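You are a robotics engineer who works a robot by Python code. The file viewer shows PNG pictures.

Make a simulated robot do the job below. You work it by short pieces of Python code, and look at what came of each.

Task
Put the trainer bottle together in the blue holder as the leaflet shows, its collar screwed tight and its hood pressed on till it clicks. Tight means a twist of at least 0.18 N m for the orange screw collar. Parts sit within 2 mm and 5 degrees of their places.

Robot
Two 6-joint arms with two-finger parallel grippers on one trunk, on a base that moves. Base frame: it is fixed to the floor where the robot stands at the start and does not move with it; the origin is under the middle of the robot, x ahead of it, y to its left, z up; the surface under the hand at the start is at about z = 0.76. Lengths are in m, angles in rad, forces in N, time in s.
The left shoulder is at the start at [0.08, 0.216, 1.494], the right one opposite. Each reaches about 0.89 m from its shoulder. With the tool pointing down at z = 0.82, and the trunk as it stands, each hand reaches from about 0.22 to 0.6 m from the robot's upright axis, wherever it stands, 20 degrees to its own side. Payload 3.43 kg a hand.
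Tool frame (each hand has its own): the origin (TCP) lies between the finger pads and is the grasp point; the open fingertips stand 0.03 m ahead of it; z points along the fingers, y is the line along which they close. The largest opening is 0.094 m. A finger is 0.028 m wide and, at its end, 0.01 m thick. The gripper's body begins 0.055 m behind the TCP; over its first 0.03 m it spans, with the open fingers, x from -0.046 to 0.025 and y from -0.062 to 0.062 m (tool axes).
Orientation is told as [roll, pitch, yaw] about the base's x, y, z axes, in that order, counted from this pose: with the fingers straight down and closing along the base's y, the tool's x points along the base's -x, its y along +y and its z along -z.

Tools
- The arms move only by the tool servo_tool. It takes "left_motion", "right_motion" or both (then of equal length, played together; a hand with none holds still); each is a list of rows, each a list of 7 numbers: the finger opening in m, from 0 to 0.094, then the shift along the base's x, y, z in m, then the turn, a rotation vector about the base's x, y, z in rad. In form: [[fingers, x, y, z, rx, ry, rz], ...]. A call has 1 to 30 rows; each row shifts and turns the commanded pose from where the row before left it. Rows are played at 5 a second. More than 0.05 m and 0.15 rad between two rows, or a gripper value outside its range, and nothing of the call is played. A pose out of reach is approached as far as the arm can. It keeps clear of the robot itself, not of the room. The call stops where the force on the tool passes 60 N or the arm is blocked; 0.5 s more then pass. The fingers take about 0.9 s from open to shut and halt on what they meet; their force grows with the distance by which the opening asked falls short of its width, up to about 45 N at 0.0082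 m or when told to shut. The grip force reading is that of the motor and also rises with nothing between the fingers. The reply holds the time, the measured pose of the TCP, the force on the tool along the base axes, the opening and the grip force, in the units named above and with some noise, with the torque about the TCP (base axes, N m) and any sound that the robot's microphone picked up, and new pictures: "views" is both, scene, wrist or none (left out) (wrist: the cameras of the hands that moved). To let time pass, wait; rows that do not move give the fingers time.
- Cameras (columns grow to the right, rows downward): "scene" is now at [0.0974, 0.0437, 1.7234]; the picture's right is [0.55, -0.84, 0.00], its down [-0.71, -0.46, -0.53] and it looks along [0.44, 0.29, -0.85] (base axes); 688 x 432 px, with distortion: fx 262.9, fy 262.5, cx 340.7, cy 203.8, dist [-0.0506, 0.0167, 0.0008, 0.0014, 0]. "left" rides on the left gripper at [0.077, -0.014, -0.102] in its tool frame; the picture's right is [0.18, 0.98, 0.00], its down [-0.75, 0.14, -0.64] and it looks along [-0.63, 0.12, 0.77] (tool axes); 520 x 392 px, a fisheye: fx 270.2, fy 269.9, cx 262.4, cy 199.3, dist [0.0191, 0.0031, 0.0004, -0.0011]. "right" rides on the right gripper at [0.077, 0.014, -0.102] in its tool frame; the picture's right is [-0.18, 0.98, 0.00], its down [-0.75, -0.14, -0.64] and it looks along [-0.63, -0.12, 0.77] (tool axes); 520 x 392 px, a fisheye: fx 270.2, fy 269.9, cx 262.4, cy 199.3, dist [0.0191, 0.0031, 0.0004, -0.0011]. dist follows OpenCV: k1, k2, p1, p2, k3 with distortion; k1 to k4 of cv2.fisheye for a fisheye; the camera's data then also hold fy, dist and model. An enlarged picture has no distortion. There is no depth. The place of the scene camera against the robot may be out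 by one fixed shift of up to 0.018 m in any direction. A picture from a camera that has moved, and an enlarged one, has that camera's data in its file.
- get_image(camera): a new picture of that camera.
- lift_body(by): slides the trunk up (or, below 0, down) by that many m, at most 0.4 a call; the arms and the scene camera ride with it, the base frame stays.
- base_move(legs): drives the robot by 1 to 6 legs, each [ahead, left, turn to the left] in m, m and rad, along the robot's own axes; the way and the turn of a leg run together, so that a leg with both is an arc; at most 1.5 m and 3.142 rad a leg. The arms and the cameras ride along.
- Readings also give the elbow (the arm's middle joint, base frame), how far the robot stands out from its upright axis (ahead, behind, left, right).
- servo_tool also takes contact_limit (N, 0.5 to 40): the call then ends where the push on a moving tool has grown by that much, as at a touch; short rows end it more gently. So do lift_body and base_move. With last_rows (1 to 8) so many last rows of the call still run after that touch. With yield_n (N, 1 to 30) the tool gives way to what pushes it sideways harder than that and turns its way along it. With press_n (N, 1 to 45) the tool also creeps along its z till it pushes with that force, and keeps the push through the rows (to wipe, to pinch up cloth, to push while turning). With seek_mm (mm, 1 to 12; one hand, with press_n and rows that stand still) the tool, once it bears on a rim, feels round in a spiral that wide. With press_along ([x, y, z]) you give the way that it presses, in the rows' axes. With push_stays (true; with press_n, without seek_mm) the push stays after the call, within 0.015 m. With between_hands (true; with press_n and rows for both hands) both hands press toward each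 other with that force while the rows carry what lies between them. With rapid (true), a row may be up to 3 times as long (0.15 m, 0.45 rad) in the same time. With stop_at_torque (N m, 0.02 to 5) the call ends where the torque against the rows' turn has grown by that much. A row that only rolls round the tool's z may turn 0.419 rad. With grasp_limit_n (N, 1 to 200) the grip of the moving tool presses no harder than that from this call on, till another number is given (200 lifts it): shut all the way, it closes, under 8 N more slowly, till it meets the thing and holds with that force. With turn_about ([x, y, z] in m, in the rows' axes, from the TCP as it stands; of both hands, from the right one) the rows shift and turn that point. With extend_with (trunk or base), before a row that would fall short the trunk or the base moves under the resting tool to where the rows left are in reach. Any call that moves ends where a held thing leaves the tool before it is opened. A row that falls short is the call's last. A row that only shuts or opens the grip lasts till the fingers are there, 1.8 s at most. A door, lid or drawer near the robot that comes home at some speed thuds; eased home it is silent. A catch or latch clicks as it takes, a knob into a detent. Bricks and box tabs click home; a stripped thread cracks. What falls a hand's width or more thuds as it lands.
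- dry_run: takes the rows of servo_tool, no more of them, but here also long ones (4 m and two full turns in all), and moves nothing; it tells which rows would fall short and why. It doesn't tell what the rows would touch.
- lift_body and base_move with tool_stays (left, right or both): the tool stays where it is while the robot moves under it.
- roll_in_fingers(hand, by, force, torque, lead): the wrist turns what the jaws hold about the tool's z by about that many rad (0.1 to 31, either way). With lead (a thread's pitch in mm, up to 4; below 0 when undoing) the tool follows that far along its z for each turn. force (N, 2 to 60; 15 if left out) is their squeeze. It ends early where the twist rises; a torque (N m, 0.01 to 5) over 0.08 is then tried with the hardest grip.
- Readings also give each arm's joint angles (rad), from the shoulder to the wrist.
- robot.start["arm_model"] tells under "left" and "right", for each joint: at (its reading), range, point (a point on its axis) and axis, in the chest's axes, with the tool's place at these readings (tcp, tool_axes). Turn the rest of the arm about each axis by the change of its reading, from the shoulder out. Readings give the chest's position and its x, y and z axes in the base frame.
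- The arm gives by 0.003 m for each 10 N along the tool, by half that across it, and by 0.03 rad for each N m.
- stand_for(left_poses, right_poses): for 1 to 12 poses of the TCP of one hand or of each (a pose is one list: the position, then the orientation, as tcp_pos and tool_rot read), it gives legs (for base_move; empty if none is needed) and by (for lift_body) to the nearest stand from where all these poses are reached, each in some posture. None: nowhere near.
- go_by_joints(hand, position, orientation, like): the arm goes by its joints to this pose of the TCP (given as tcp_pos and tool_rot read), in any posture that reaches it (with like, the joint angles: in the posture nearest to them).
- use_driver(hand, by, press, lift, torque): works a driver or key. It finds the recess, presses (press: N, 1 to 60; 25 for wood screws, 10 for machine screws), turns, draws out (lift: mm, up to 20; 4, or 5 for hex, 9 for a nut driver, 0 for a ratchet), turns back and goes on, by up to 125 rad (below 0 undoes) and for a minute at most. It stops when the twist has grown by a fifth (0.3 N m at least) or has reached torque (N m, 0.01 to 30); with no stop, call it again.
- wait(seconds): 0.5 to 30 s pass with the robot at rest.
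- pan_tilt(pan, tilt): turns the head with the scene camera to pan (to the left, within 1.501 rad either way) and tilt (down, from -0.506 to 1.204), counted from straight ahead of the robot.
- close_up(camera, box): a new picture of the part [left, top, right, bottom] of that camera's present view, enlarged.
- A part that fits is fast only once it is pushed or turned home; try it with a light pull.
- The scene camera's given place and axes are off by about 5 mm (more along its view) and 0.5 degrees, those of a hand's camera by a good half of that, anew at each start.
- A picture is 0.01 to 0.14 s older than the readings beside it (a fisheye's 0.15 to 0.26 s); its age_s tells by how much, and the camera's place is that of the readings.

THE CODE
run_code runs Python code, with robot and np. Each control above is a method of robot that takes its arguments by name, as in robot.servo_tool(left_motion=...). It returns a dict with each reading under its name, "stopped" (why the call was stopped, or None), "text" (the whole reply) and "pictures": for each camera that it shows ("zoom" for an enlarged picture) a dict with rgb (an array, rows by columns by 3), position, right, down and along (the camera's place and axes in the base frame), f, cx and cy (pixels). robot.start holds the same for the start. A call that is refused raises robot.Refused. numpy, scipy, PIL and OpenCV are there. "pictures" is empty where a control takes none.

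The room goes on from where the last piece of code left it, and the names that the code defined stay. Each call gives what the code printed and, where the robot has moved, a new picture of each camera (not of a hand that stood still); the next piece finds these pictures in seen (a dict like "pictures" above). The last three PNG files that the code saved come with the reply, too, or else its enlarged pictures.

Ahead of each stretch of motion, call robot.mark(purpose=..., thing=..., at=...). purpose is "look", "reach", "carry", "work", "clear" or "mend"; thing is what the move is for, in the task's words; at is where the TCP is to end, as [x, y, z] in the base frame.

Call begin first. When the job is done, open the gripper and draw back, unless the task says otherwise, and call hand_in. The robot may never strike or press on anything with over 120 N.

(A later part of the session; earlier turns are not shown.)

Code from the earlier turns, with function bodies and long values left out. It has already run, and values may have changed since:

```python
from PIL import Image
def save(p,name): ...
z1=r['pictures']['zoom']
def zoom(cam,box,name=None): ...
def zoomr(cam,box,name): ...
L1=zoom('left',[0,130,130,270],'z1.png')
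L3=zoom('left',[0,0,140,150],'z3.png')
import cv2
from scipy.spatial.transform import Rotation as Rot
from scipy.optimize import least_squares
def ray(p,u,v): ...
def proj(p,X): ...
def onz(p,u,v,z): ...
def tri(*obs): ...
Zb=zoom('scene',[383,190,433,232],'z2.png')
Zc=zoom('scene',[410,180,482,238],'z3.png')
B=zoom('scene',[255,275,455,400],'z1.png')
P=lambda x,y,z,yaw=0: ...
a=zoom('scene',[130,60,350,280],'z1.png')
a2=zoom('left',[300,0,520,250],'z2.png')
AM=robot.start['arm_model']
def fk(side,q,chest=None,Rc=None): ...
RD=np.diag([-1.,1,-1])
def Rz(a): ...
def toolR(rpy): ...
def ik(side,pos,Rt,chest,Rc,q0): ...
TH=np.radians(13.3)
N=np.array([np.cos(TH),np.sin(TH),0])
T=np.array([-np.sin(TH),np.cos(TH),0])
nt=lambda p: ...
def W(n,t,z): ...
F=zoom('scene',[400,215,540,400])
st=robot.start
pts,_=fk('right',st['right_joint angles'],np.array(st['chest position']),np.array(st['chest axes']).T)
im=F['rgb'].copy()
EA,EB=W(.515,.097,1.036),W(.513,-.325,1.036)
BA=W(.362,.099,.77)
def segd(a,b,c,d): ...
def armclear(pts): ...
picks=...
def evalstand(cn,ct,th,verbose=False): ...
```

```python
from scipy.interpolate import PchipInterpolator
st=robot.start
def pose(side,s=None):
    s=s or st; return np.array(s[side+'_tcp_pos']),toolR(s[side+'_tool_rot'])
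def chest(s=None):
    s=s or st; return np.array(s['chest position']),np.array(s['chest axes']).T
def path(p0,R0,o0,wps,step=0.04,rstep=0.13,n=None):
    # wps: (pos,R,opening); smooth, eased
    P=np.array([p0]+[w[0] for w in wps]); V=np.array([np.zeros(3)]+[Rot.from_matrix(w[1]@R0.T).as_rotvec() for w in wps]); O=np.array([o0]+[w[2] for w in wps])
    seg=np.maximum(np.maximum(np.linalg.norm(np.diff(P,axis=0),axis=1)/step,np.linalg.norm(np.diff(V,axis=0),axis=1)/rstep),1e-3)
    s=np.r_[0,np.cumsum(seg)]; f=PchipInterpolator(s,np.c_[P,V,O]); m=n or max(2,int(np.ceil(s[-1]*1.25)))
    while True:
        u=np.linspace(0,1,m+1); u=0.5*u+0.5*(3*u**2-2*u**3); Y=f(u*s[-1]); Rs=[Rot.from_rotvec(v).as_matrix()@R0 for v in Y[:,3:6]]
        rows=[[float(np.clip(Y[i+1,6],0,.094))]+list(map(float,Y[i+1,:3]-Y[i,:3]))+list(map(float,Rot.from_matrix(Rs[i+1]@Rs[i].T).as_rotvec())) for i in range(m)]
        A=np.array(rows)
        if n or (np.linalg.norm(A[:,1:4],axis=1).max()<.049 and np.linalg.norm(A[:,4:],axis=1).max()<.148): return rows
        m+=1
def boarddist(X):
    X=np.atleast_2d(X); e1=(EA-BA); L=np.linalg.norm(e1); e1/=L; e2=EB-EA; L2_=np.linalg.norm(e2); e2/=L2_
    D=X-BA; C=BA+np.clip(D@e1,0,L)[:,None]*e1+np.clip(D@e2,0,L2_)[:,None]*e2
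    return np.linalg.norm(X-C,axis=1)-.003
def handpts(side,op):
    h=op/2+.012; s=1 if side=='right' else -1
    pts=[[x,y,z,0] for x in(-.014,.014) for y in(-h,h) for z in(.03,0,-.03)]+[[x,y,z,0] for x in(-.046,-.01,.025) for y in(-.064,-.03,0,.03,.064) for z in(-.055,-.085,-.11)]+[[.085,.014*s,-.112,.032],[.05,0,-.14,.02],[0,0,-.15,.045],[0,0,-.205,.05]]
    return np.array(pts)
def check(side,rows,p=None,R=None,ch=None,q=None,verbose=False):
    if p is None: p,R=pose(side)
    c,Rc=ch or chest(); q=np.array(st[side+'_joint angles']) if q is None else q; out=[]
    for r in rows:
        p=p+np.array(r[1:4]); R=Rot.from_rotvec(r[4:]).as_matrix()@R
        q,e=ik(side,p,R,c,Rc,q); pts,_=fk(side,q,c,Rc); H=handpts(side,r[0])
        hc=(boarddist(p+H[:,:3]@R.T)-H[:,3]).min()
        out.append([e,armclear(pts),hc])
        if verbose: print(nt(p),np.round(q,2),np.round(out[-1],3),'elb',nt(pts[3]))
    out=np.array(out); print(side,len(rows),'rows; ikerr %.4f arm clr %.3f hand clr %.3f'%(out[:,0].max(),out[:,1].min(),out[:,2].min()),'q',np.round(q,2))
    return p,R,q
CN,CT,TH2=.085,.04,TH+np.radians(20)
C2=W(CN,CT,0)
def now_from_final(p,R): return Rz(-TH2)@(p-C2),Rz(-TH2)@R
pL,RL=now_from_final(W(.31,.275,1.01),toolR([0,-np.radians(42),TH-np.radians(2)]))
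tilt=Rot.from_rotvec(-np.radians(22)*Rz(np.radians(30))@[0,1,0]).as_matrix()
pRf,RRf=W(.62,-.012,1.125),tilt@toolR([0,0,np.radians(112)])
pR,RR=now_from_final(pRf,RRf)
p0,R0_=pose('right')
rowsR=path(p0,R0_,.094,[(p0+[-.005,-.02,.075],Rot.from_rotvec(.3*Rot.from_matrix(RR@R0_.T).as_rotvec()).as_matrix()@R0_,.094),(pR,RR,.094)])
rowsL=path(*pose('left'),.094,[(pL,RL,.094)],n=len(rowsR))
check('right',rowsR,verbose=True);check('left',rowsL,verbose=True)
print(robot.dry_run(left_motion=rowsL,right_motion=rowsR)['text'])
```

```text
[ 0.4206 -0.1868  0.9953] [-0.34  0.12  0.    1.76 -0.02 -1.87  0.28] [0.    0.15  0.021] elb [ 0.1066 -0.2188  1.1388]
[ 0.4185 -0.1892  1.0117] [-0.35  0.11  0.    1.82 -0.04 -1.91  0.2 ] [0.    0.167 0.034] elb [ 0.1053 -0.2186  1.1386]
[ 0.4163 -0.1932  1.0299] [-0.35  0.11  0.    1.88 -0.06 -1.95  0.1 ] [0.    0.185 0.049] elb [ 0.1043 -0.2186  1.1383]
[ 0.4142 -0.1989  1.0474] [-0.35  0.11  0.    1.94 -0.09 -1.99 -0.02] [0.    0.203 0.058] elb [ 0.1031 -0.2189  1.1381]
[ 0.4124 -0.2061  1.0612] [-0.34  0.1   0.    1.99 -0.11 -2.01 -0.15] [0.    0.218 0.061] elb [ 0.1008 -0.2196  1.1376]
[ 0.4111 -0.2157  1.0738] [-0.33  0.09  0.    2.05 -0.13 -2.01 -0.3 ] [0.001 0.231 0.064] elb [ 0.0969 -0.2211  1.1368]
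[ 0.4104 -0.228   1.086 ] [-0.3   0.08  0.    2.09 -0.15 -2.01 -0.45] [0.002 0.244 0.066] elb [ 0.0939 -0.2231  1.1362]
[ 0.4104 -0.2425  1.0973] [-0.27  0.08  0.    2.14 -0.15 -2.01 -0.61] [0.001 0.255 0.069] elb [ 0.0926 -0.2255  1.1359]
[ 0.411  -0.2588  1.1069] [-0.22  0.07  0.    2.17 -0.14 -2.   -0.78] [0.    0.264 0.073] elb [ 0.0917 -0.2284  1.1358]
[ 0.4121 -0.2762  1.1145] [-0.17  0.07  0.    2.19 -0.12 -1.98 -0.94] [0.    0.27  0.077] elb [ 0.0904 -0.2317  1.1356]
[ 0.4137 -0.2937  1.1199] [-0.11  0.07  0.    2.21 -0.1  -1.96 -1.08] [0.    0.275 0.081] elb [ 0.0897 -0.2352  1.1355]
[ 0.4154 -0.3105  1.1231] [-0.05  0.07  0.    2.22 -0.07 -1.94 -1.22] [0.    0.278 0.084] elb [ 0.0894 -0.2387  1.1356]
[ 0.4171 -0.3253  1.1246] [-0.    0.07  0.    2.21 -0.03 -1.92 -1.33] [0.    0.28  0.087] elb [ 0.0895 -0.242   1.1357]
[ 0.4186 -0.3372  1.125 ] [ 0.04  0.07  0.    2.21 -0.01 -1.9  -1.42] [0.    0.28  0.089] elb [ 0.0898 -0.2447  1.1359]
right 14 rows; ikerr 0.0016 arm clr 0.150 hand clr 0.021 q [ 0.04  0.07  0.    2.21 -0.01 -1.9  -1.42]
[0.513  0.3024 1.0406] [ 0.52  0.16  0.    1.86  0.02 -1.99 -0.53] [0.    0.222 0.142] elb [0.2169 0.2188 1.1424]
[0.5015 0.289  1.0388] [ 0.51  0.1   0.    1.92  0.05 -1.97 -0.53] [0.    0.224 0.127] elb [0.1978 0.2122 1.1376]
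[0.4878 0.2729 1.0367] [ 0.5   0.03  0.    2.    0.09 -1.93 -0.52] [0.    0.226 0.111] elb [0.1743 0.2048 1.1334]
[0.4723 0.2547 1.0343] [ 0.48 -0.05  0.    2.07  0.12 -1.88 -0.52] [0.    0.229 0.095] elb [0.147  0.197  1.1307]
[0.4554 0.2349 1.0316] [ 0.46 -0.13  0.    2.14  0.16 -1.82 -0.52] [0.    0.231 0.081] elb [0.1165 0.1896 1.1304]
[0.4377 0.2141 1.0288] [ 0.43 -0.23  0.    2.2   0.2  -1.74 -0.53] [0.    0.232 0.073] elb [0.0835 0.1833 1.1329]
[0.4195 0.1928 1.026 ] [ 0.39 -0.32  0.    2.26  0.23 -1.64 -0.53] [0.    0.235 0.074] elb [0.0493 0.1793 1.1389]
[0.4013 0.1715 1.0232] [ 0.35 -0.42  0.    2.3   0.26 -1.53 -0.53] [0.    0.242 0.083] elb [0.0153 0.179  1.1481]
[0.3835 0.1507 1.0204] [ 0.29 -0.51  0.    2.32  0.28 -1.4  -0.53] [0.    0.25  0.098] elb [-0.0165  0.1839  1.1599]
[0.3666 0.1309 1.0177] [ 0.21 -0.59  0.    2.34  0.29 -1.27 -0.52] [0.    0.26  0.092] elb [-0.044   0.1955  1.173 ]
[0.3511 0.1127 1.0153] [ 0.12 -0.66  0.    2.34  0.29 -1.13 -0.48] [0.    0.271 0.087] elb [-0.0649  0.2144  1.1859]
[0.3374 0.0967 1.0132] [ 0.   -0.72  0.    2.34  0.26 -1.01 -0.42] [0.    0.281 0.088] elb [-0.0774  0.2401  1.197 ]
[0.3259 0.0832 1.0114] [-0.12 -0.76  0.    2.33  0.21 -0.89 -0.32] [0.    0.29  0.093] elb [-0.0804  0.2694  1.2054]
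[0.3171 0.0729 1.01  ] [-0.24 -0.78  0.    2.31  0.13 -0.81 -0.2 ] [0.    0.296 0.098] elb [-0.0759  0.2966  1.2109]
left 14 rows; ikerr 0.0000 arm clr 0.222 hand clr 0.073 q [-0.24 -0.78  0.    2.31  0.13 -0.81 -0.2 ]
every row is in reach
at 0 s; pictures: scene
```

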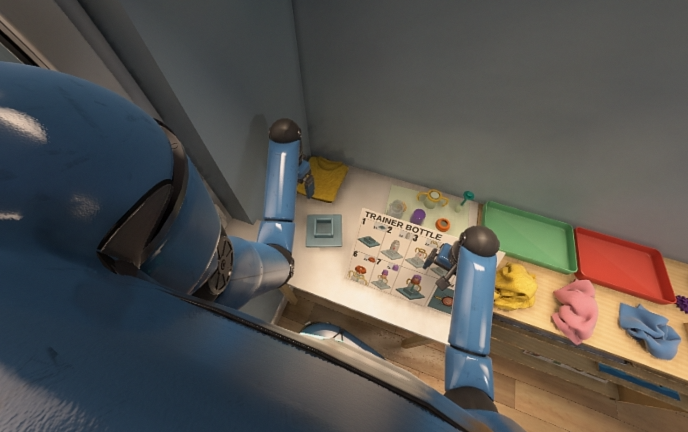

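```python
tilt=Rot.from_rotvec(-np.radians(25)*Rz(np.radians(30))@[0,1,0]).as_matrix()
pRf,RRf=W(.62,-.012,1.125),tilt@toolR([0,0,np.radians(112)])
pR,RR=now_from_final(pRf,RRf)
rowsR=path(p0,R0_,.094,[(p0+[-.005,-.02,.07],Rot.from_rotvec(.3*Rot.from_matrix(RR@R0_.T).as_rotvec()).as_matrix()@R0_,.094),(pR,RR,.094)])
rowsL=path(*pose('left'),.094,[(pL,RL,.094)],n=len(rowsR))
check('right',rowsR)
robot.mark(purpose='reach',thing='bottle',at=list(map(float,pRf)))
st=robot.servo_tool(left_motion=rowsL,right_motion=rowsR); print(st['text'])
if st['stopped'] is None and st['right_tcp_pos'][2]>1.115:
    st=robot.base_move(legs=[[0.008,0.016,0.585],[0.079,0,0]]); print(st['text'])
```

```text
right 14 rows; ikerr 0.0000 arm clr 0.149 hand clr 0.021 q [ 0.04  0.04  0.    2.23 -0.01 -1.84 -1.42]
t: 3.3
left_tcp_pos: [0.2911, 0.1432, 1.0128]
left_tool_rot: [-0.001, -0.734, -0.382]
left_contact_force: [-0.2, 0.2, -0.1]
left_moment: [-0.01, 0.01, 0.02]
left_opening: 0.0938
left_grasp_force: 0.1
left_joint angles: [-0.251, -0.784, 0.0, 2.325, 0.12, -0.813, -0.18]
left_elbow: [-0.144, 0.2735, 1.2105]
right_tcp_pos: [0.4843, -0.233, 1.1247]
right_tool_rot: [-0.434, -0.059, 1.388]
right_contact_force: [-0.7, -0.7, -0.8]
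right_moment: [-0.03, 0.01, 0.02]
right_opening: 0.0941
right_grasp_force: 0.0
right_joint angles: [0.038, 0.037, 0.0, 2.234, -0.007, -1.834, -1.415]
right_elbow: [0.1302, -0.2192, 1.1332]
left joints allow a turn about the tool's z of: [2.793, -3.142]
right joints allow a turn about the tool's z of: [4.363, -1.571]
trunk travel left (down, up): [-0.826, 0.014]
robot x, y, heading: [0.0023, -0.0023, -0.004]
stands out: [0.55, 0.332, 0.334, 0.33]
chest position: [0.0001, 0.0008, 1.4943]
chest axes: [[1.0, 0.0, -0.0002], [0.0, 1.0, -0.0001], [0.0002, 0.0001, 1.0]]
head pan, tilt: [0.576, 1.016]
t: 6.7
left_tcp_pos: [0.2396, 0.339, 1.0112]
left_tool_rot: [-0.001, -0.732, 0.188]
left_contact_force: [0.0, 0.1, -0.5]
left_moment: [0.0, 0.01, 0.01]
left_opening: 0.0938
left_grasp_force: 0.0
left_joint angles: [-0.248, -0.784, 0.0, 2.323, 0.124, -0.813, -0.183]
left_elbow: [-0.1998, 0.2158, 1.2107]
right_tcp_pos: [0.6054, 0.1265, 1.1227]
right_tool_rot: [-0.432, -0.058, 1.954]
right_contact_force: [-0.2, 0.5, -0.3]
right_moment: [0.0, 0.0, -0.02]
right_opening: 0.0941
right_grasp_force: 0.1
right_joint angles: [0.037, 0.038, 0.0, 2.234, -0.009, -1.834, -1.414]
right_elbow: [0.3009, -0.0514, 1.1312]
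trunk travel left (down, up): [-0.826, 0.014]
robot x, y, heading: [0.0714, 0.064, 0.568]
stands out: [0.552, 0.39, 0.36, 0.371]
chest position: [0.0734, 0.0622, 1.4934]
chest axes: [[0.8427, 0.5385, -0.0023], [-0.5385, 0.8427, 0.0001], [0.002, 0.0012, 1.0]]
head pan, tilt: [0.576, 1.016]
at 7 s; pictures: scene, right, left
```

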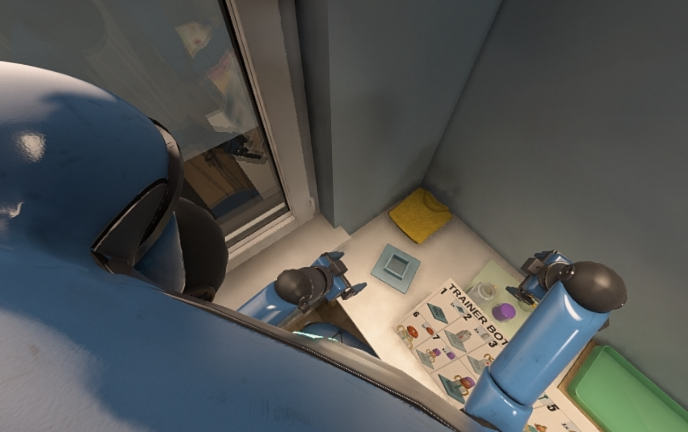

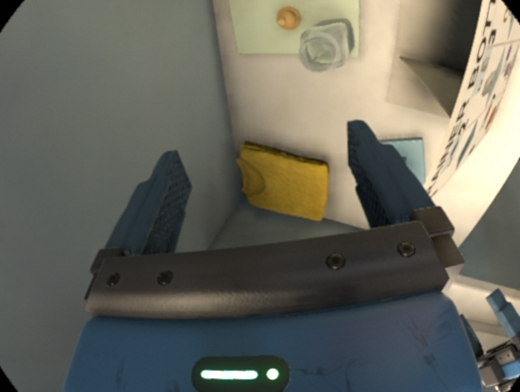

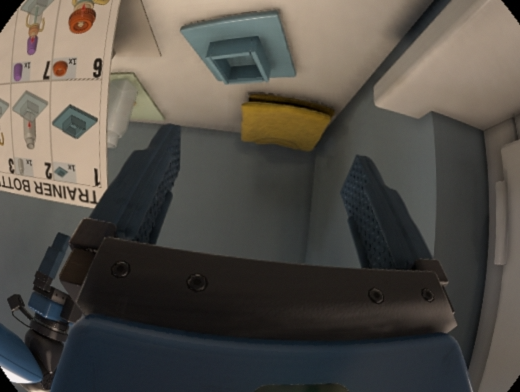

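```python
V1=dict(seen)
Rb1=zoom('right',[270,0,370,85],'z1.png')
Lh1=zoom('left',[175,0,305,100],'z2.png')
Sh1=zoom('scene',[362,238,432,298],'z3.png')
print(nt(tri((V1['left'],107,205),(V1['scene'],449,278))[0]))
```

```text
[0.5129 0.0942 1.0214]
at 7 s; pictures: z1.png, z2.png, z3.png
```

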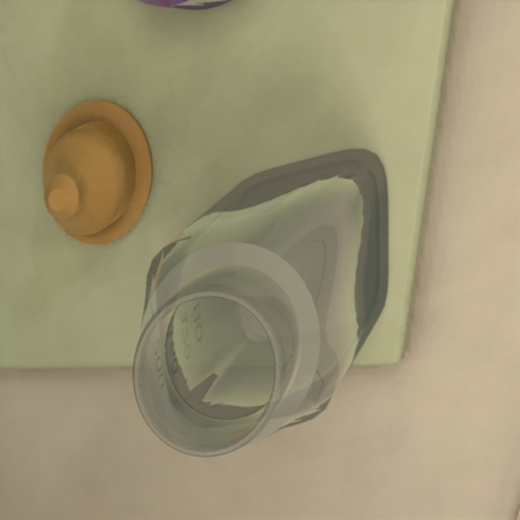

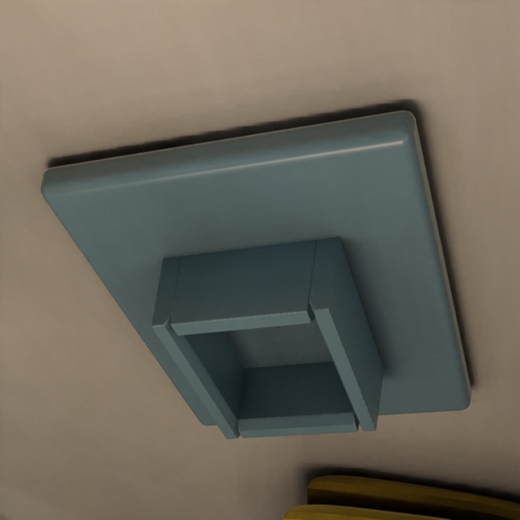

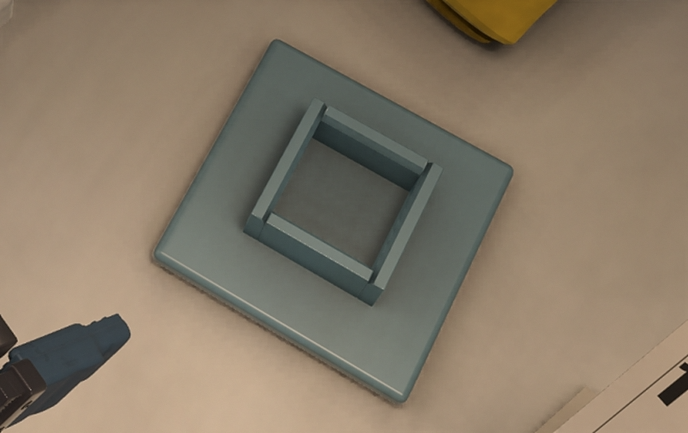

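```python
a=zoom('scene',[510,385,590,432],'z1.png')
Lb1=zoom('left',[85,65,165,155],'z2.png')
Sb1=zoom('scene',[465,272,530,325],'z3.png')
```

```text
at 7 s; pictures: z1.png, z2.png, z3.png
```

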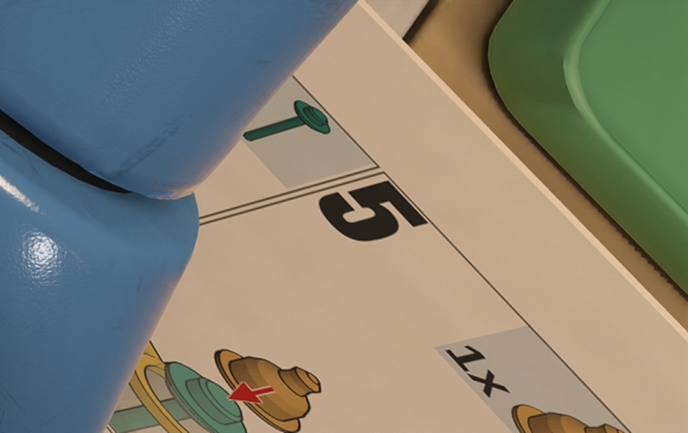

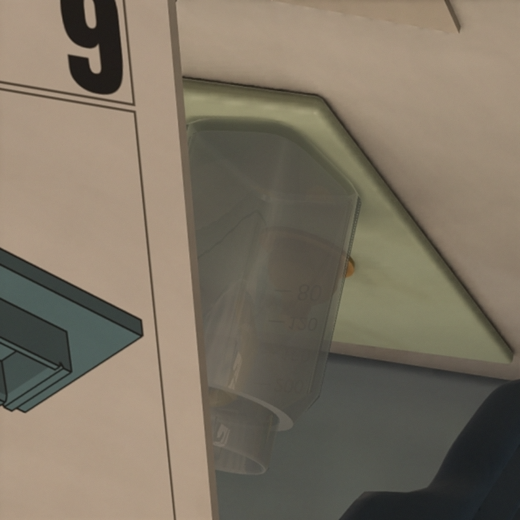

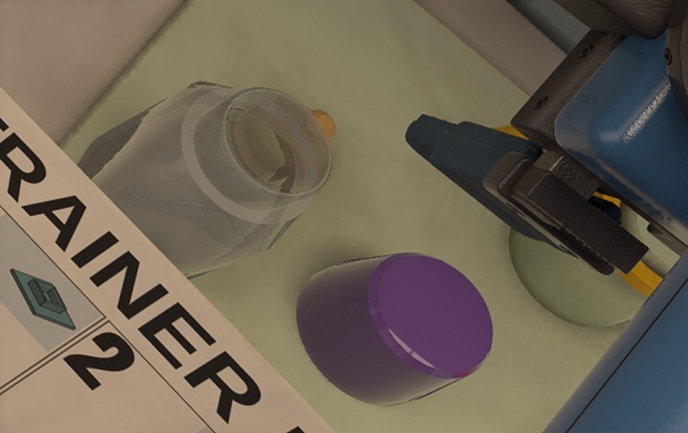

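```python
def draw(p,items,name,flip=False):
    im=np.ascontiguousarray(p['rgb'].copy())
    for X,col,closed in items:
        u=proj(p,np.array(X))
        if len(u)==1: cv2.drawMarker(im,tuple(int(round(x)) for x in u[0]),col,cv2.MARKER_CROSS,9,1)
        else: cv2.polylines(im,[np.round(u*16).astype(np.int32)],closed,col,1,cv2.LINE_AA,4)
    Image.fromarray(im[::-1,::-1] if flip else im).save(name)
def circ(c,r,n=60): 
    t=np.linspace(0,2*np.pi,n,endpoint=False); return np.array(c)+r*np.c_[np.cos(t),np.sin(t),0*t]
p,R=pose('right')
F1=zoom('right',[135,135,215,215]);F2=zoom('right',[325,105,405,185])
def fing(s): return [p+R@np.array(v) for v in [(-.014,s*.047,-.02),(-.014,s*.047,.03),(.014,s*.047,.03),(.014,s*.047,-.02)]]
draw(F1,[(fing(-1),(255,0,0),False),([p+R@[0,-.047,.03]],(255,255,0),0)],'z1.png');draw(F2,[(fing(1),(255,0,0),False),([p+R@[0,.047,.03]],(255,255,0),0)],'z2.png')
print('cam in tool',R.T@(F1['position']-p))
print('mouth',tri((Rb1,205,373),(Sb1,278,141),(Lb1,226,464)))
print('teat',tri((Rb1,61,200),(Sb1,322,123)))
for s,l in [((251,215),(327,308)),((315,99),(376,430)),((442,168),(225,438)),((383,290),(152,325))]: print(tri((Sh1,*s),(Lh1,*l)))
print('mat corner',tri((Rb1,402,362),(Lb1,321,97)),tri((L1,424,116),(Rb1,402,362),(Lb1,321,97)))
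for uv in [(262,171),(340,151),(387,195),(387,285)]: print(onz(Rb1,*uv,.765))
```

```text
cam in tool [ 0.0764  0.0152 -0.1017]
mouth (array([0.6347, 0.1401, 0.9007]), [0.0034, 0.0023, 0.0052])
teat (array([0.715 , 0.1353, 0.8018]), [0.0003, 0.0003])
(array([0.3941, 0.3551, 0.8081]), [0.0019, 0.0019])
(array([0.4553, 0.3959, 0.8058]), [0.0016, 0.0016])
(array([0.4943, 0.3363, 0.8071]), [0.0022, 0.0022])
(array([0.4344, 0.2964, 0.8074]), [0.0013, 0.0013])
mat corner (array([0.5891, 0.1619, 0.7612]), [0.0001, 0.0001]) (array([0.5904, 0.1614, 0.7627]), [0.0029, 0.0014, 0.002])
[0.6576 0.1202 0.765 ]
[0.6345 0.1096 0.765 ]
[0.6151 0.117  0.765 ]
[0.6042 0.1404 0.765 ]
at 7 s; pictures: z1.png, z2.png
```

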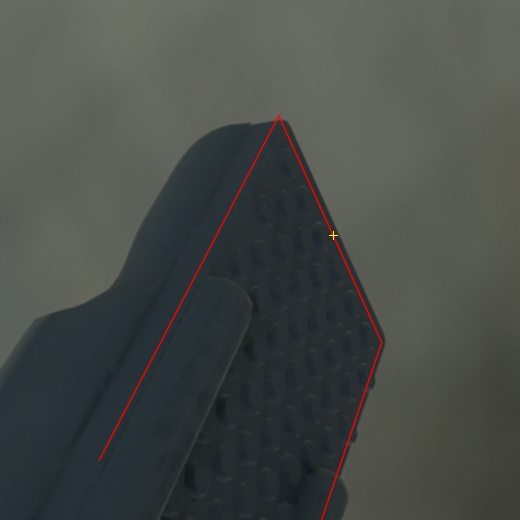

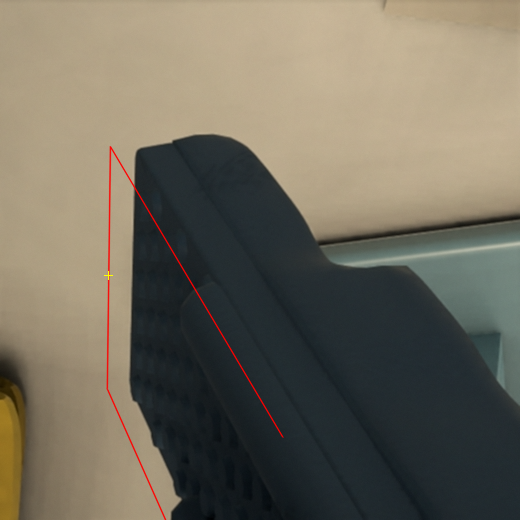

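```python
for i in range(4):
    r=robot.get_image(camera='right'); q=r['pictures']['right']; print(q['position'],q['along'],q['right'],[k for k in r.keys()])
print(F1['position'],F1['along'])
s0=robot.start
for s,q in [(s0,s0['pictures']['right']),(st,F1)]:
    p,R=pose('right',s); pts,Rk=fk('right',s['right_joint angles'],*chest(s))
    print(R.T@(q['position']-p),Rk.T@(q['position']-pts[-1]),p-pts[-1]); print(R.T@np.c_[q['right'],q['down'],q['along']])
```

```text
[0.5835 0.0301 1.2041] [ 0.1488  0.7792 -0.6088] [-0.906  -0.1394 -0.3999] ['stopped', 'text', 'taken', 'pictures']
[0.5835 0.0301 1.2041] [ 0.1488  0.7792 -0.6088] [-0.906  -0.1394 -0.3999] ['stopped', 'text', 'taken', 'pictures']
[0.5835 0.0301 1.2041] [ 0.1488  0.7792 -0.6088] [-0.906  -0.1394 -0.3999] ['stopped', 'text', 'taken', 'pictures']
[0.5835 0.0301 1.2041] [ 0.1488  0.7792 -0.6088] [-0.906  -0.1394 -0.3999] ['stopped', 'text', 'taken', 'pictures']
[0.5835 0.0301 1.2041] [ 0.1488  0.7792 -0.6088]
[ 0.0779  0.0136 -0.1022] [ 0.0771  0.0137 -0.1011] [ 0.0008  0.0001 -0.0011]
[[-0.1847 -0.7527 -0.6319]
 [ 0.9828 -0.1415 -0.1188]
 [ 0.     -0.643   0.7659]]
[ 0.0764  0.0152 -0.1017] [ 0.0761  0.0151 -0.1017] [0.     0.0001 0.    ]
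[[-0.1859 -0.7534 -0.6306]
 [ 0.9827 -0.1426 -0.1192]
 [-0.0001 -0.6419  0.7668]]
at 7 s; pictures: none, as the robot has not moved
```

```python
def orth(M): U,_,Vt=np.linalg.svd(M); return U@Vt
MR={'right':orth(np.array([[-0.1847,-0.7527,-0.6319],[0.9828,-0.1415,-0.1188],[0,-0.643,0.7659]])),'left':orth(np.array([[0.1847,-0.7527,-0.6319],[0.9828,0.1415,0.1188],[0,-0.643,0.7659]]))}
MC={'right':np.array([.0771,.0142,-.1018]),'left':np.array([.0771,-.0142,-.1018])}
def camR(q): return orth(np.c_[q['right'],q['down'],q['along']])
def toolfrom(q,side='right'):
    R=camR(q)@MR[side].T; return np.array(q['position'])-R@MC[side],R
CAL={'right':np.zeros(6),'left':np.zeros(6),'scene':np.zeros(6)}
def cal(q,cam,d=None):
    d=CAL[cam] if d is None else d; Rc=camR(q); R2=Rc@Rot.from_rotvec(d[3:]).as_matrix()
    o=dict(q); o.update(position=np.array(q['position'])+Rc@d[:3],right=R2[:,0],down=R2[:,1],along=R2[:,2]); return o
p,R=toolfrom(F1)
fobs=[(F1,(.014,-.047,.03),(286,119)),(F1,(-.014,-.047,.03),(384,342)),(F2,(.014,.047,.03),(136,148)),(F2,(-.014,.047,.03),(130,395))]
def fres(d): return np.concatenate([proj(cal(q,'right',d),toolfrom(q)[0]+toolfrom(q)[1]@np.array(X))[0]-uv for q,X,uv in fobs])
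s=least_squares(lambda d:np.r_[fres(d)/3,d[:3]/.002,d[3:]/.003],np.zeros(6),x_scale=1e-3); print(s.x,fres(s.x)); CAL['right']=s.x
G1=zoom('left',[125,110,205,190]);G2=zoom('left',[320,140,400,220])
p,R=toolfrom(G1,'left')
draw(G1,[(fing(-1),(255,0,0),False)],'z1.png');draw(G2,[(fing(1),(255,0,0),False)],'z2.png')
```

```text
[-0.0005 -0.0007  0.0031 -0.0004  0.0003 -0.0021] [-1.27   -2.6735  3.9811  4.6489 -0.8001 -0.4776 -1.7976 -1.3084]
at 7 s; pictures: z1.png, z2.png
```

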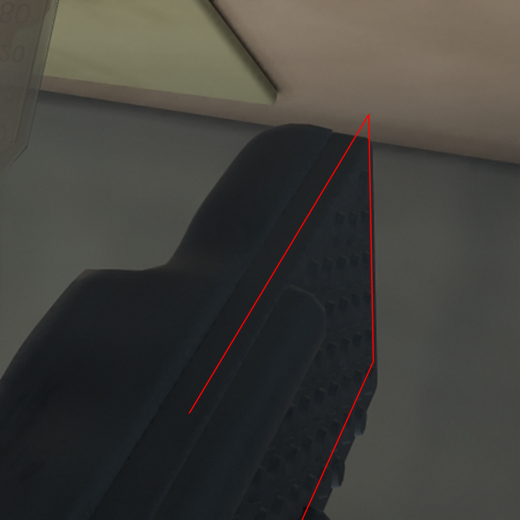

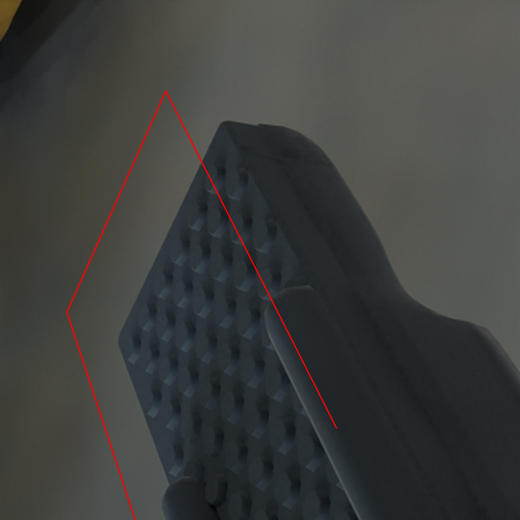

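```python
EA,EB=W(.515,.097,1.030),W(.513,-.325,1.030)
def D(deg): return toolR([0,0,np.radians(deg)])
def cur():
    q=robot.get_image(camera='right')['pictures']['right']; return toolfrom(q)
def brief(s):
    p,R=cur()
    print('stop:',s['stopped'],'| tcp',p,'read',s['right_tcp_pos'],'rpy',np.degrees(Rot.from_matrix(R@RD.T).as_euler('xyz')).round(2),'F',s['right_contact_force'],'M',s['right_moment'],'open',s['right_opening'],'grip',s['right_grasp_force'],'chest',s['chest position'][2])
    for l in s['text'].split('\n'):
        if not l.startswith(('t:','left_','right_tcp','right_tool','right_contact','right_moment','right_open','right_grasp','right_joint','right_elbow','left joints','right joints','trunk travel','robot x','stands','chest','head')): print('   ',l)
OPN=.094
def go(wps,step=.04,rstep=.13,n=None,test=False,minclr=.012,extra=[],**kw):
    global st,OPN
    p,R=cur(); rows=path(p,R,OPN,wps,step,rstep,n)+extra
    c,Rc=chest(); q=np.array(st['right_joint angles']); out=[]; pp,RR_=p,R
    for r in rows:
        pp=pp+np.array(r[1:4]); RR_=Rot.from_rotvec(r[4:]).as_matrix()@RR_
        q,e=ik('right',pp,RR_,c,Rc,q); H=handpts('right',r[0])
        out.append([e,armclear(fk('right',q,c,Rc)[0]),(boarddist(pp+H[:,:3]@RR_.T)-H[:,3]).min(),q[3],q[5]])
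    out=np.array(out); dr=robot.dry_run(right_motion=rows)['text']
    print(len(rows),'rows ik %.4f arm %.3f hand %.3f q4min %.2f q6min %.2f'%(out[:,0].max(),*out[:,1:].min(0)),np.round(q,2),dr)
    if test: return rows
    assert out[:,0].max()<.002 and out[:,1:3].min()>minclr and 'every row' in dr,'path not ok'
    st=robot.servo_tool(right_motion=rows,**kw); OPN=rows[-1][0]; brief(st); return st
robot.mark(purpose='reach',thing='bottle',at=[.632,.140,.865])
go([(np.array([.632,.140,1.04]),Rot.from_rotvec(-np.radians(5)*Rz(np.radians(30))@[0,1,0]).as_matrix()@D(114.5),.094),(np.array([.632,.140,.945]),D(114.5),.094)])
Rb2=zoom('right',[175,20,345,190],'z1.png')
```

```text
7 rows ik 0.0000 arm 0.062 hand 0.058 q4min 1.48 q6min -1.93 [ 0.05  0.22  0.    1.48  0.   -1.7  -1.48] every row is in reach
stop: None | tcp [0.6305 0.1376 0.948 ] read [0.632, 0.1395, 0.9479] rpy [ -0.01   0.02 114.51] F [0.5, -0.7, 0.1] M [0.01, -0.01, 0.0] open 0.0941 grip 0.1 chest 1.4938
at 8 s; pictures: scene, right, z1.png
```

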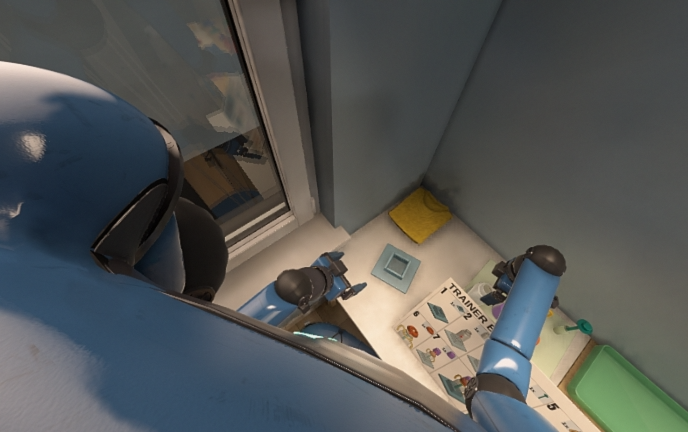

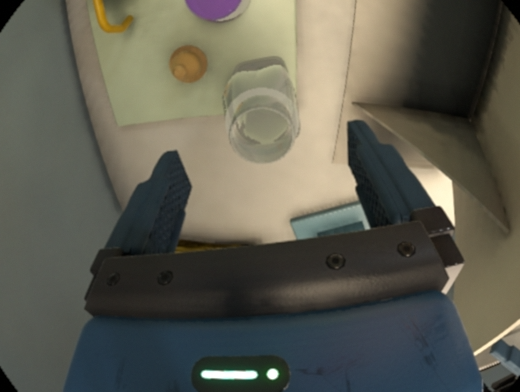

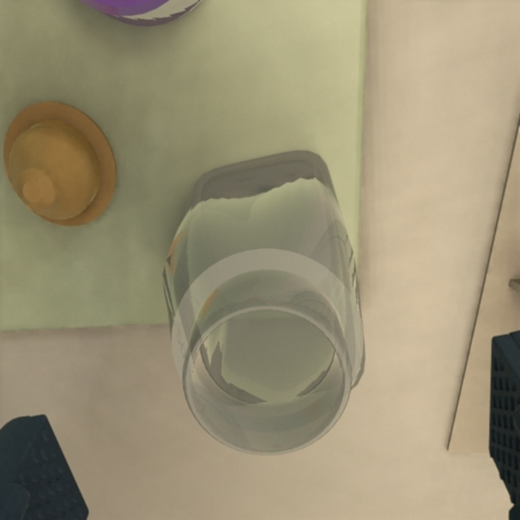

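```python
def fkpose(s,side='right'):
    pts,R=fk(side,s[side+'_joint angles'],*chest(s)); return pts[-1],R
print(fkpose(st)[0],st['right_tcp_pos'],cur()[0],st['chest position'],st['chest axes'],st['robot x, y, heading'])
Lq=robot.get_image(camera='left')['pictures']['left']
print('left cam',Lq['position'],V1['left']['position'],Lq['along'],V1['left']['along'],st['left_tcp_pos'],toolfrom(Lq,'left')[0],fkpose(st,'left')[0])
print('scene',seen['scene']['position'],V1['scene']['position'],seen['scene']['along'],V1['scene']['along'])
def fitcirc(views,x0,fix=None):
    # views: [(pic,pts)], x0=(x,y,z,r); fix={index:value}
    fix=fix or {}; free=[i for i in range(4) if i not in fix]
    def full(v):
        x=np.array(x0,float); x[free]=v
        for i in fix: x[i]=fix[i]
        return x
    def f(v):
        x=full(v); return np.array([np.linalg.norm(onz(q,*uv,x[2])[:2]-x[:2])-x[3] for q,pts in views for uv in pts])
    s=least_squares(f,np.array(x0,float)[free],x_scale=1e-3); return full(s.x),round(float(np.sqrt(np.mean(s.fun**2)))*1000,2)
m2=[(183,380),(267,455),(352,378),(265,305),(205,327),(328,328),(205,432),(328,431)]
m1=[(134,372),(205,457),(276,375),(205,292),(152,316),(256,317),(155,432),(256,431)]
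ms=[(224,130),(268,88),(332,152),(290,195)]
c=lambda q:cal(q,'right')
print(fitcirc([(c(Rb2),m2),(c(Rb1),m1)],(.63,.14,.9,.02)))
print(fitcirc([(Rb2,m2),(Rb1,m1)],(.63,.14,.9,.02)))
print(fitcirc([(c(Rb2),m2),(c(Rb1),m1),(Sb1,ms)],(.63,.14,.9,.02)))
for z in (.89,.9,.905): print(z,[fitcirc([v],(.63,.14,.9,.02),{2:z}) for v in [(c(Rb2),m2),(c(Rb1),m1),(Sb1,ms)]])
print('teat',tri((c(Rb1),61,200),(c(Rb2),37,188)))
e=[onz(c(Rb2),*uv,.765) for uv in [(215,168),(295,150)]];print(e,np.degrees(np.arctan2(*(e[0]-e[1])[[1,0]])))
```

```text
[0.6325 0.1372 0.9478] [0.632, 0.1395, 0.9479] [0.6305 0.1376 0.948 ] [0.0708, 0.0601, 1.4938] [[0.8426, 0.5385, -0.0001], [-0.5385, 0.8426, 0.0], [0.0, 0.0001, 1.0]] [0.0711, 0.0639, 0.568]
left cam [0.1179 0.3017 1.0353] [0.12   0.3011 1.035 ] [ 0.9434  0.2974 -0.1465] [ 0.9427  0.2983 -0.1496] [0.239, 0.3383, 1.012] [0.2386 0.3387 1.0112] [0.239  0.3377 1.012 ]
scene [0.1288 0.15   1.7235] [0.1322 0.1519 1.7232] [ 0.2175  0.4798 -0.85  ] [ 0.2157  0.4786 -0.8511]
(array([0.6337, 0.1351, 0.9058, 0.0192]), 1.84)
(array([0.633 , 0.1343, 0.9058, 0.0194]), 1.4)
(array([0.6338, 0.1382, 0.8989, 0.02  ]), 1.85)
0.89 [(array([0.6308, 0.1405, 0.89  , 0.0211]), 0.29), (array([0.6375, 0.143 , 0.89  , 0.0202]), 0.45), (array([0.6388, 0.139 , 0.89  , 0.0206]), 0.11)]
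0.9 [(array([0.632 , 0.1355, 0.9   , 0.0198]), 0.28), (array([0.6358, 0.1394, 0.9   , 0.0196]), 0.44), (array([0.6327, 0.1391, 0.9   , 0.0204]), 0.11)]
0.905 [(array([0.6326, 0.1331, 0.905 , 0.0191]), 0.27), (array([0.635 , 0.1377, 0.905 , 0.0193]), 0.43), (array([0.6297, 0.1392, 0.905 , 0.0202]), 0.11)]
teat (array([0.7013, 0.1237, 0.843 ]), [0.0023, 0.0023])
[array([0.6558, 0.1208, 0.765 ]), array([0.6285, 0.108 , 0.765 ])] 25.196372106931047
at 8 s; pictures: none, as the robot has not moved
```

```python
for i in range(4):
    st=robot.wait(seconds=.5); q=robot.get_image(camera='right')['pictures']['right']
    print(st['t'],fkpose(st)[0],st['right_tcp_pos'],toolfrom(q)[0],st['chest position'],st['robot x, y, heading'],st['right_tool_rot'],q['age_s'])
Rb3=zoom('right',[175,20,345,190],'z1.png')
Lh2=zoom('left',[175,0,305,100],'z2.png')
Sh2=zoom('scene',[362,238,432,298],'z3.png')
```

```text
9.0 [0.6319 0.137  0.9476] [0.632, 0.1394, 0.9481] [0.6305 0.1375 0.9482] [0.0709, 0.0602, 1.4938] [0.0711, 0.0639, 0.568] [0.001, -0.002, 2.001] 0.256
9.5 [0.6319 0.1369 0.9476] [0.6319, 0.1394, 0.9481] [0.6305 0.1375 0.9482] [0.0709, 0.0601, 1.4938] [0.0711, 0.0639, 0.568] [-0.001, -0.002, 2.001] 0.232
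10.0 [0.6319 0.1369 0.9476] [0.6319, 0.1394, 0.9482] [0.6305 0.1375 0.9483] [0.0709, 0.0601, 1.4938] [0.0711, 0.0639, 0.568] [-0.001, -0.002, 2.001] 0.241
10.5 [0.6319 0.1369 0.9476] [0.6319, 0.1394, 0.9482] [0.6305 0.1375 0.9483] [0.0709, 0.0601, 1.4938] [0.0711, 0.0639, 0.568] [-0.001, -0.002, 2.001] 0.251
at 10 s; pictures: scene, z1.png, z2.png, z3.png
```

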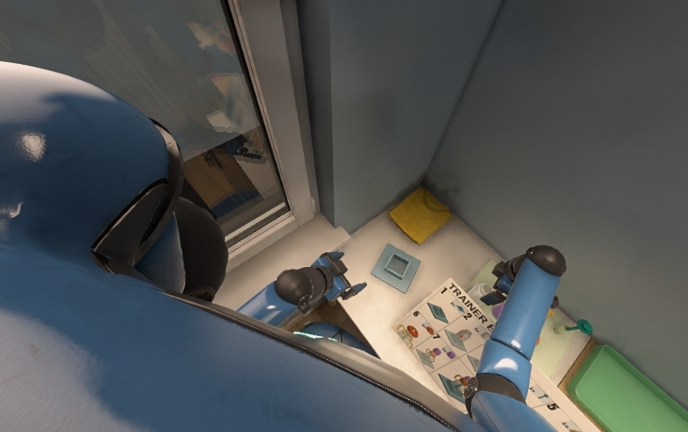

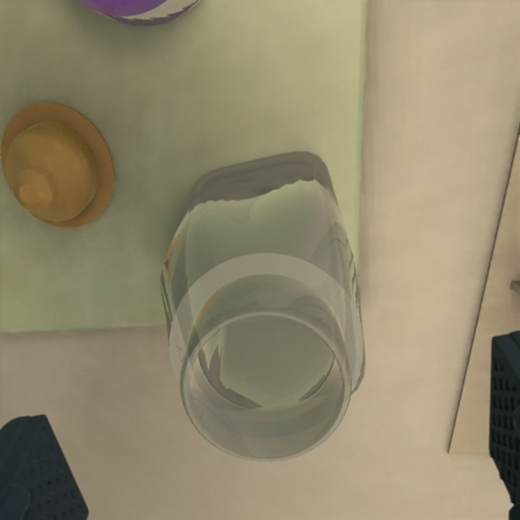

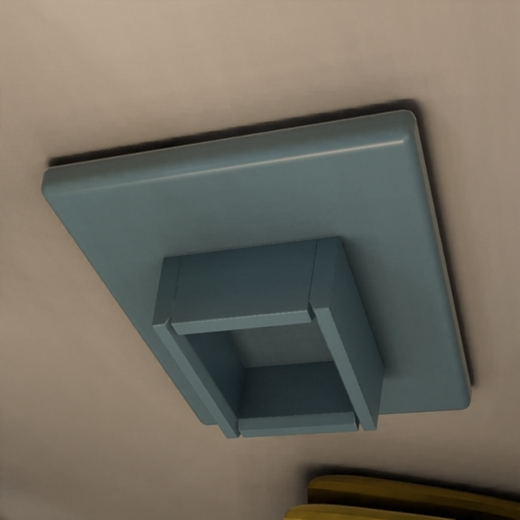

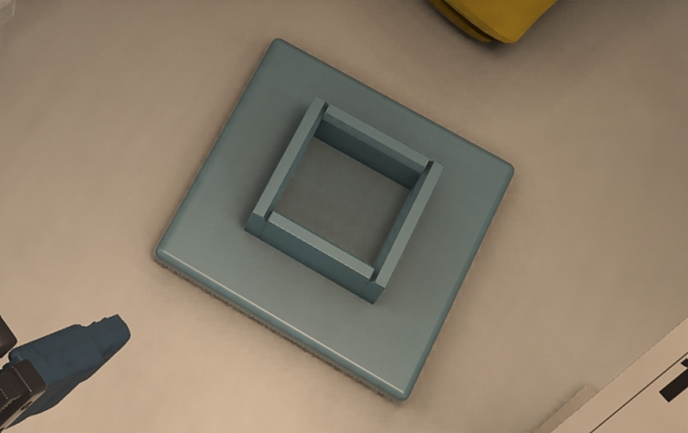

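```python
gobs=[(G1,(.014,-1,.03),(372,138)),(G1,(-.014,-1,.03),(377,385)),(G2,(.014,1,.03),(223,119)),(G2,(-.014,1,.03),(118,343))]
fobs=[(F1,(.014,-1,.03),(286,119)),(F1,(-.014,-1,.03),(384,342)),(F2,(.014,1,.03),(136,148)),(F2,(-.014,1,.03),(130,395))]
def fres2(d,side,obs,h): return np.concatenate([proj(cal(q,side,d),toolfrom(q,side)[0]+toolfrom(q,side)[1]@(np.array(X)*[1,h,1]))[0]-uv for q,X,uv in obs])
def tot(x): return np.r_[fres2(x[:6],'right',fobs,.047+x[12])/3,fres2(x[6:12],'left',gobs,.047+x[12])/3,x[:3]/.002,x[3:6]/.003,x[6:9]/.002,x[9:12]/.003,x[12]/.001]
s=least_squares(tot,np.zeros(13),x_scale=1e-3); print(s.x,s.fun[:16]*3); CAL['right']=s.x[:6];CAL['left']=s.x[6:12]
m3=[(180,386),(266,461),(351,383),(263,311),(202,333),(326,333),(203,438),(327,436)]
for z in (.895,.9,.905): print(fitcirc([(c(Rb3),m3)],(.63,.14,.9,.02),{2:z}))
def sq(cen,w,deg,z=None):
    cen=np.array(cen,float); 
    if z is not None: cen=np.r_[cen[:2],z]
    return [cen+Rz(np.radians(deg))@np.array([a*w/2,b*w/2,0]) for a,b in [(1,1),(-1,1),(-1,-1),(1,-1)]]
b=np.array([.632,.137,.9])
it=[(circ(b,.0198),(255,0,0),True),(circ(b-[0,0,.02],.025),(255,0,0),True),(sq(b,.054,25,.765),(0,0,255),True),(sq(b,.054,25,.865),(0,255,255),True)]
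draw(c(Rb3),it,'z1.png')
Lb2=zoom('left',[85,65,165,155]);draw(cal(Lb2,'left'),it,'z2.png')
draw(Sb1,it,'z3.png')
HP=[tri((Sh2,*s),(cal(Lh2,'left'),*l)) for s,l in [((252,213),(328,307)),((316,97),(376,429)),((443,166),(226,437)),((384,288),(153,324))]]
print(HP,np.mean([h[0] for h in HP],0))
```

```text
[-0.0004  0.0001 -0.001   0.0003 -0.0001 -0.0022 -0.0028 -0.0032  0.0034
  0.0008 -0.0017  0.0007  0.0015] [-1.6238  0.5269  1.0066  1.6992  0.7641  2.3317 -0.147  -4.9262  0.9011
 -1.9208  0.5171  1.2801 -0.2341  0.7879 -2.0149 -0.7313]
(array([0.6316, 0.1395, 0.895 , 0.0213]), 0.34)
(array([0.6322, 0.1369, 0.9   , 0.0206]), 0.33)
(array([0.6328, 0.1344, 0.905 , 0.0199]), 0.32)
[(array([0.3939, 0.3543, 0.8076]), [0.0031, 0.0031]), (array([0.4557, 0.3948, 0.8049]), [0.0033, 0.0033]), (array([0.4947, 0.3356, 0.8058]), [0.0035, 0.0035]), (array([0.4343, 0.2957, 0.8066]), [0.0023, 0.0023])] [0.4447 0.3451 0.8062]
at 10 s; pictures: z1.png, z2.png, z3.png
```

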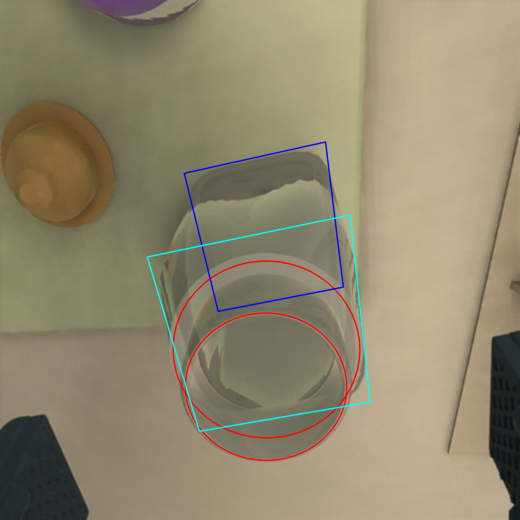

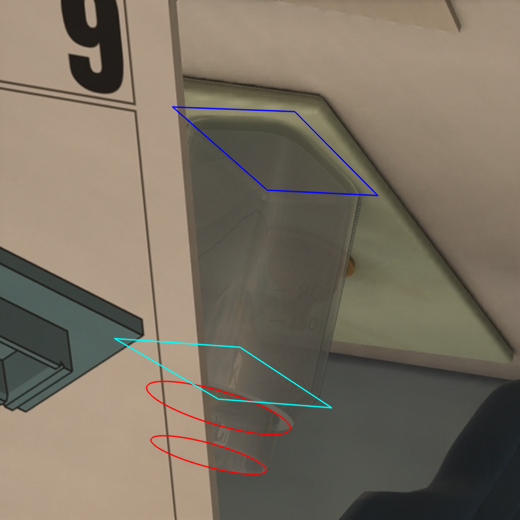

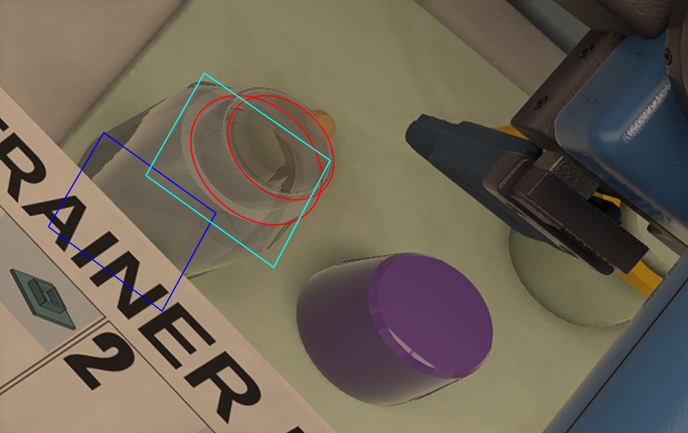

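```python
LOG=[]
def grip(op,lim=None,n=1):
    global st,OPN
    kw={} if lim is None else dict(grasp_limit_n=lim)
    st=robot.servo_tool(right_motion=[[op,0,0,0,0,0,0]]*n,**kw); OPN=op; brief(st)
def settle(s=.5):
    global st
    st=robot.wait(seconds=s); brief(st)
A=np.array
go([(A([.632,.138,.862]),D(115),.075)],step=.025)
grip(0,25)
settle()
Rb4=zoom('right',[165,90,375,270],'z1.png')
```

```text
5 rows ik 0.0000 arm 0.018 hand 0.056 q4min 1.16 q6min -1.66 [ 0.05  0.26  0.    1.16  0.   -1.42 -1.49] every row is in reach
stop: None | tcp [0.6316 0.1381 0.8611] read [0.633, 0.1396, 0.862] rpy [  0.07  -0.15 115.01] F [0.1, -0.1, -0.5] M [0.02, 0.0, 0.0] open 0.075 grip 0.0 chest 1.4938
stop: None | tcp [0.6316 0.1375 0.8614] read [0.633, 0.1391, 0.8623] rpy [  0.1   -0.16 115.03] F [-0.5, -1.1, 0.6] M [-0.03, 0.02, -0.01] open 0.0578 grip 22.4 chest 1.4938
    right_mean force: [-0.13, 0.03, 0.12]
stop: None | tcp [0.6316 0.1375 0.8614] read [0.633, 0.1391, 0.8623] rpy [  0.09  -0.15 115.02] F [0.0, -0.1, 1.2] M [0.0, -0.04, 0.01] open 0.0578 grip 23.0 chest 1.4938
    right_mean force: [0.33, 0.04, 0.8]
at 14 s; pictures: scene, right, z1.png
```

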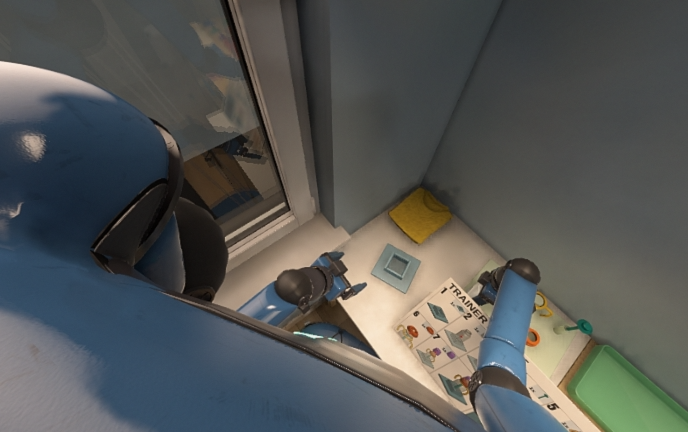

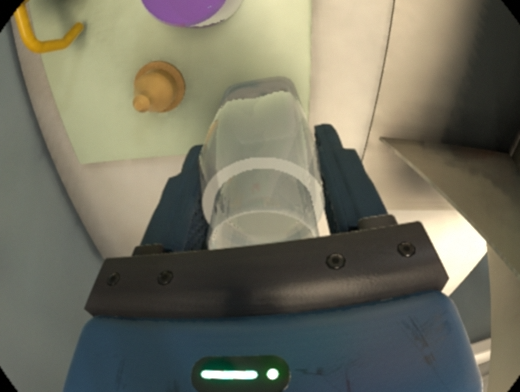

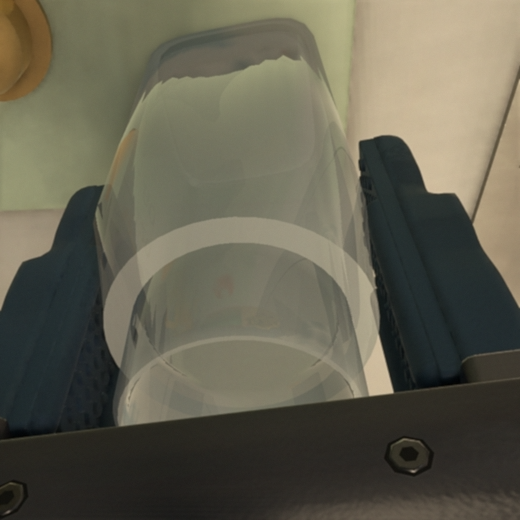

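```python
Rt4=zoom('right',[120,50,200,125],'z1.png'); Rh4=zoom('right',[135,0,250,60]); V4=dict(seen)
hp=A([h[0] for h in HP]); 
print([np.degrees(np.arctan2(*(hp[i]-hp[j])[[1,0]])) for i,j in [(1,0),(2,3),(0,3),(1,2)]])
robot.mark(purpose='carry',thing='bottle',at=[.4447,.3455,.872])
go([(A([.632,.142,.90]),D(115),0),(W(.63,.14,.93),D(118),0),(W(.575,.222,.93),D(122),0),(A([.4447,.3455,.922]),D(124),0)],step=.035)
settle()
Rb5=zoom('right',[165,20,375,200],'z2.png');Lb5=zoomr('left',[180,20,300,150],'z3.png')
```

```text
[np.float64(33.307636557898284), np.float64(33.4043088130571), np.float64(124.6211660968588), np.float64(123.36652510897464)]
13 rows ik 0.0000 arm 0.028 hand 0.020 q4min 1.11 q6min -1.59 [-0.58  0.31  0.    1.27  0.   -1.58 -1.02] every row is in reach
stop: None | tcp [0.445  0.3462 0.9214] read [0.4458, 0.3458, 0.9226] rpy [ -0.34   0.01 123.96] F [0.1, 0.4, -0.3] M [-0.01, -0.02, 0.04] open 0.0578 grip 22.9 chest 1.4938
stop: None | tcp [0.4452 0.3462 0.9214] read [0.4461, 0.3458, 0.9227] rpy [ -0.33   0.02 123.94] F [-0.4, 0.0, -0.4] M [-0.01, -0.02, -0.03] open 0.0578 grip 22.1 chest 1.4938
    right_mean force: [-0.12, 0.2, -0.53]
at 17 s; pictures: scene, right, z1.png, z2.png, z3.png
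```

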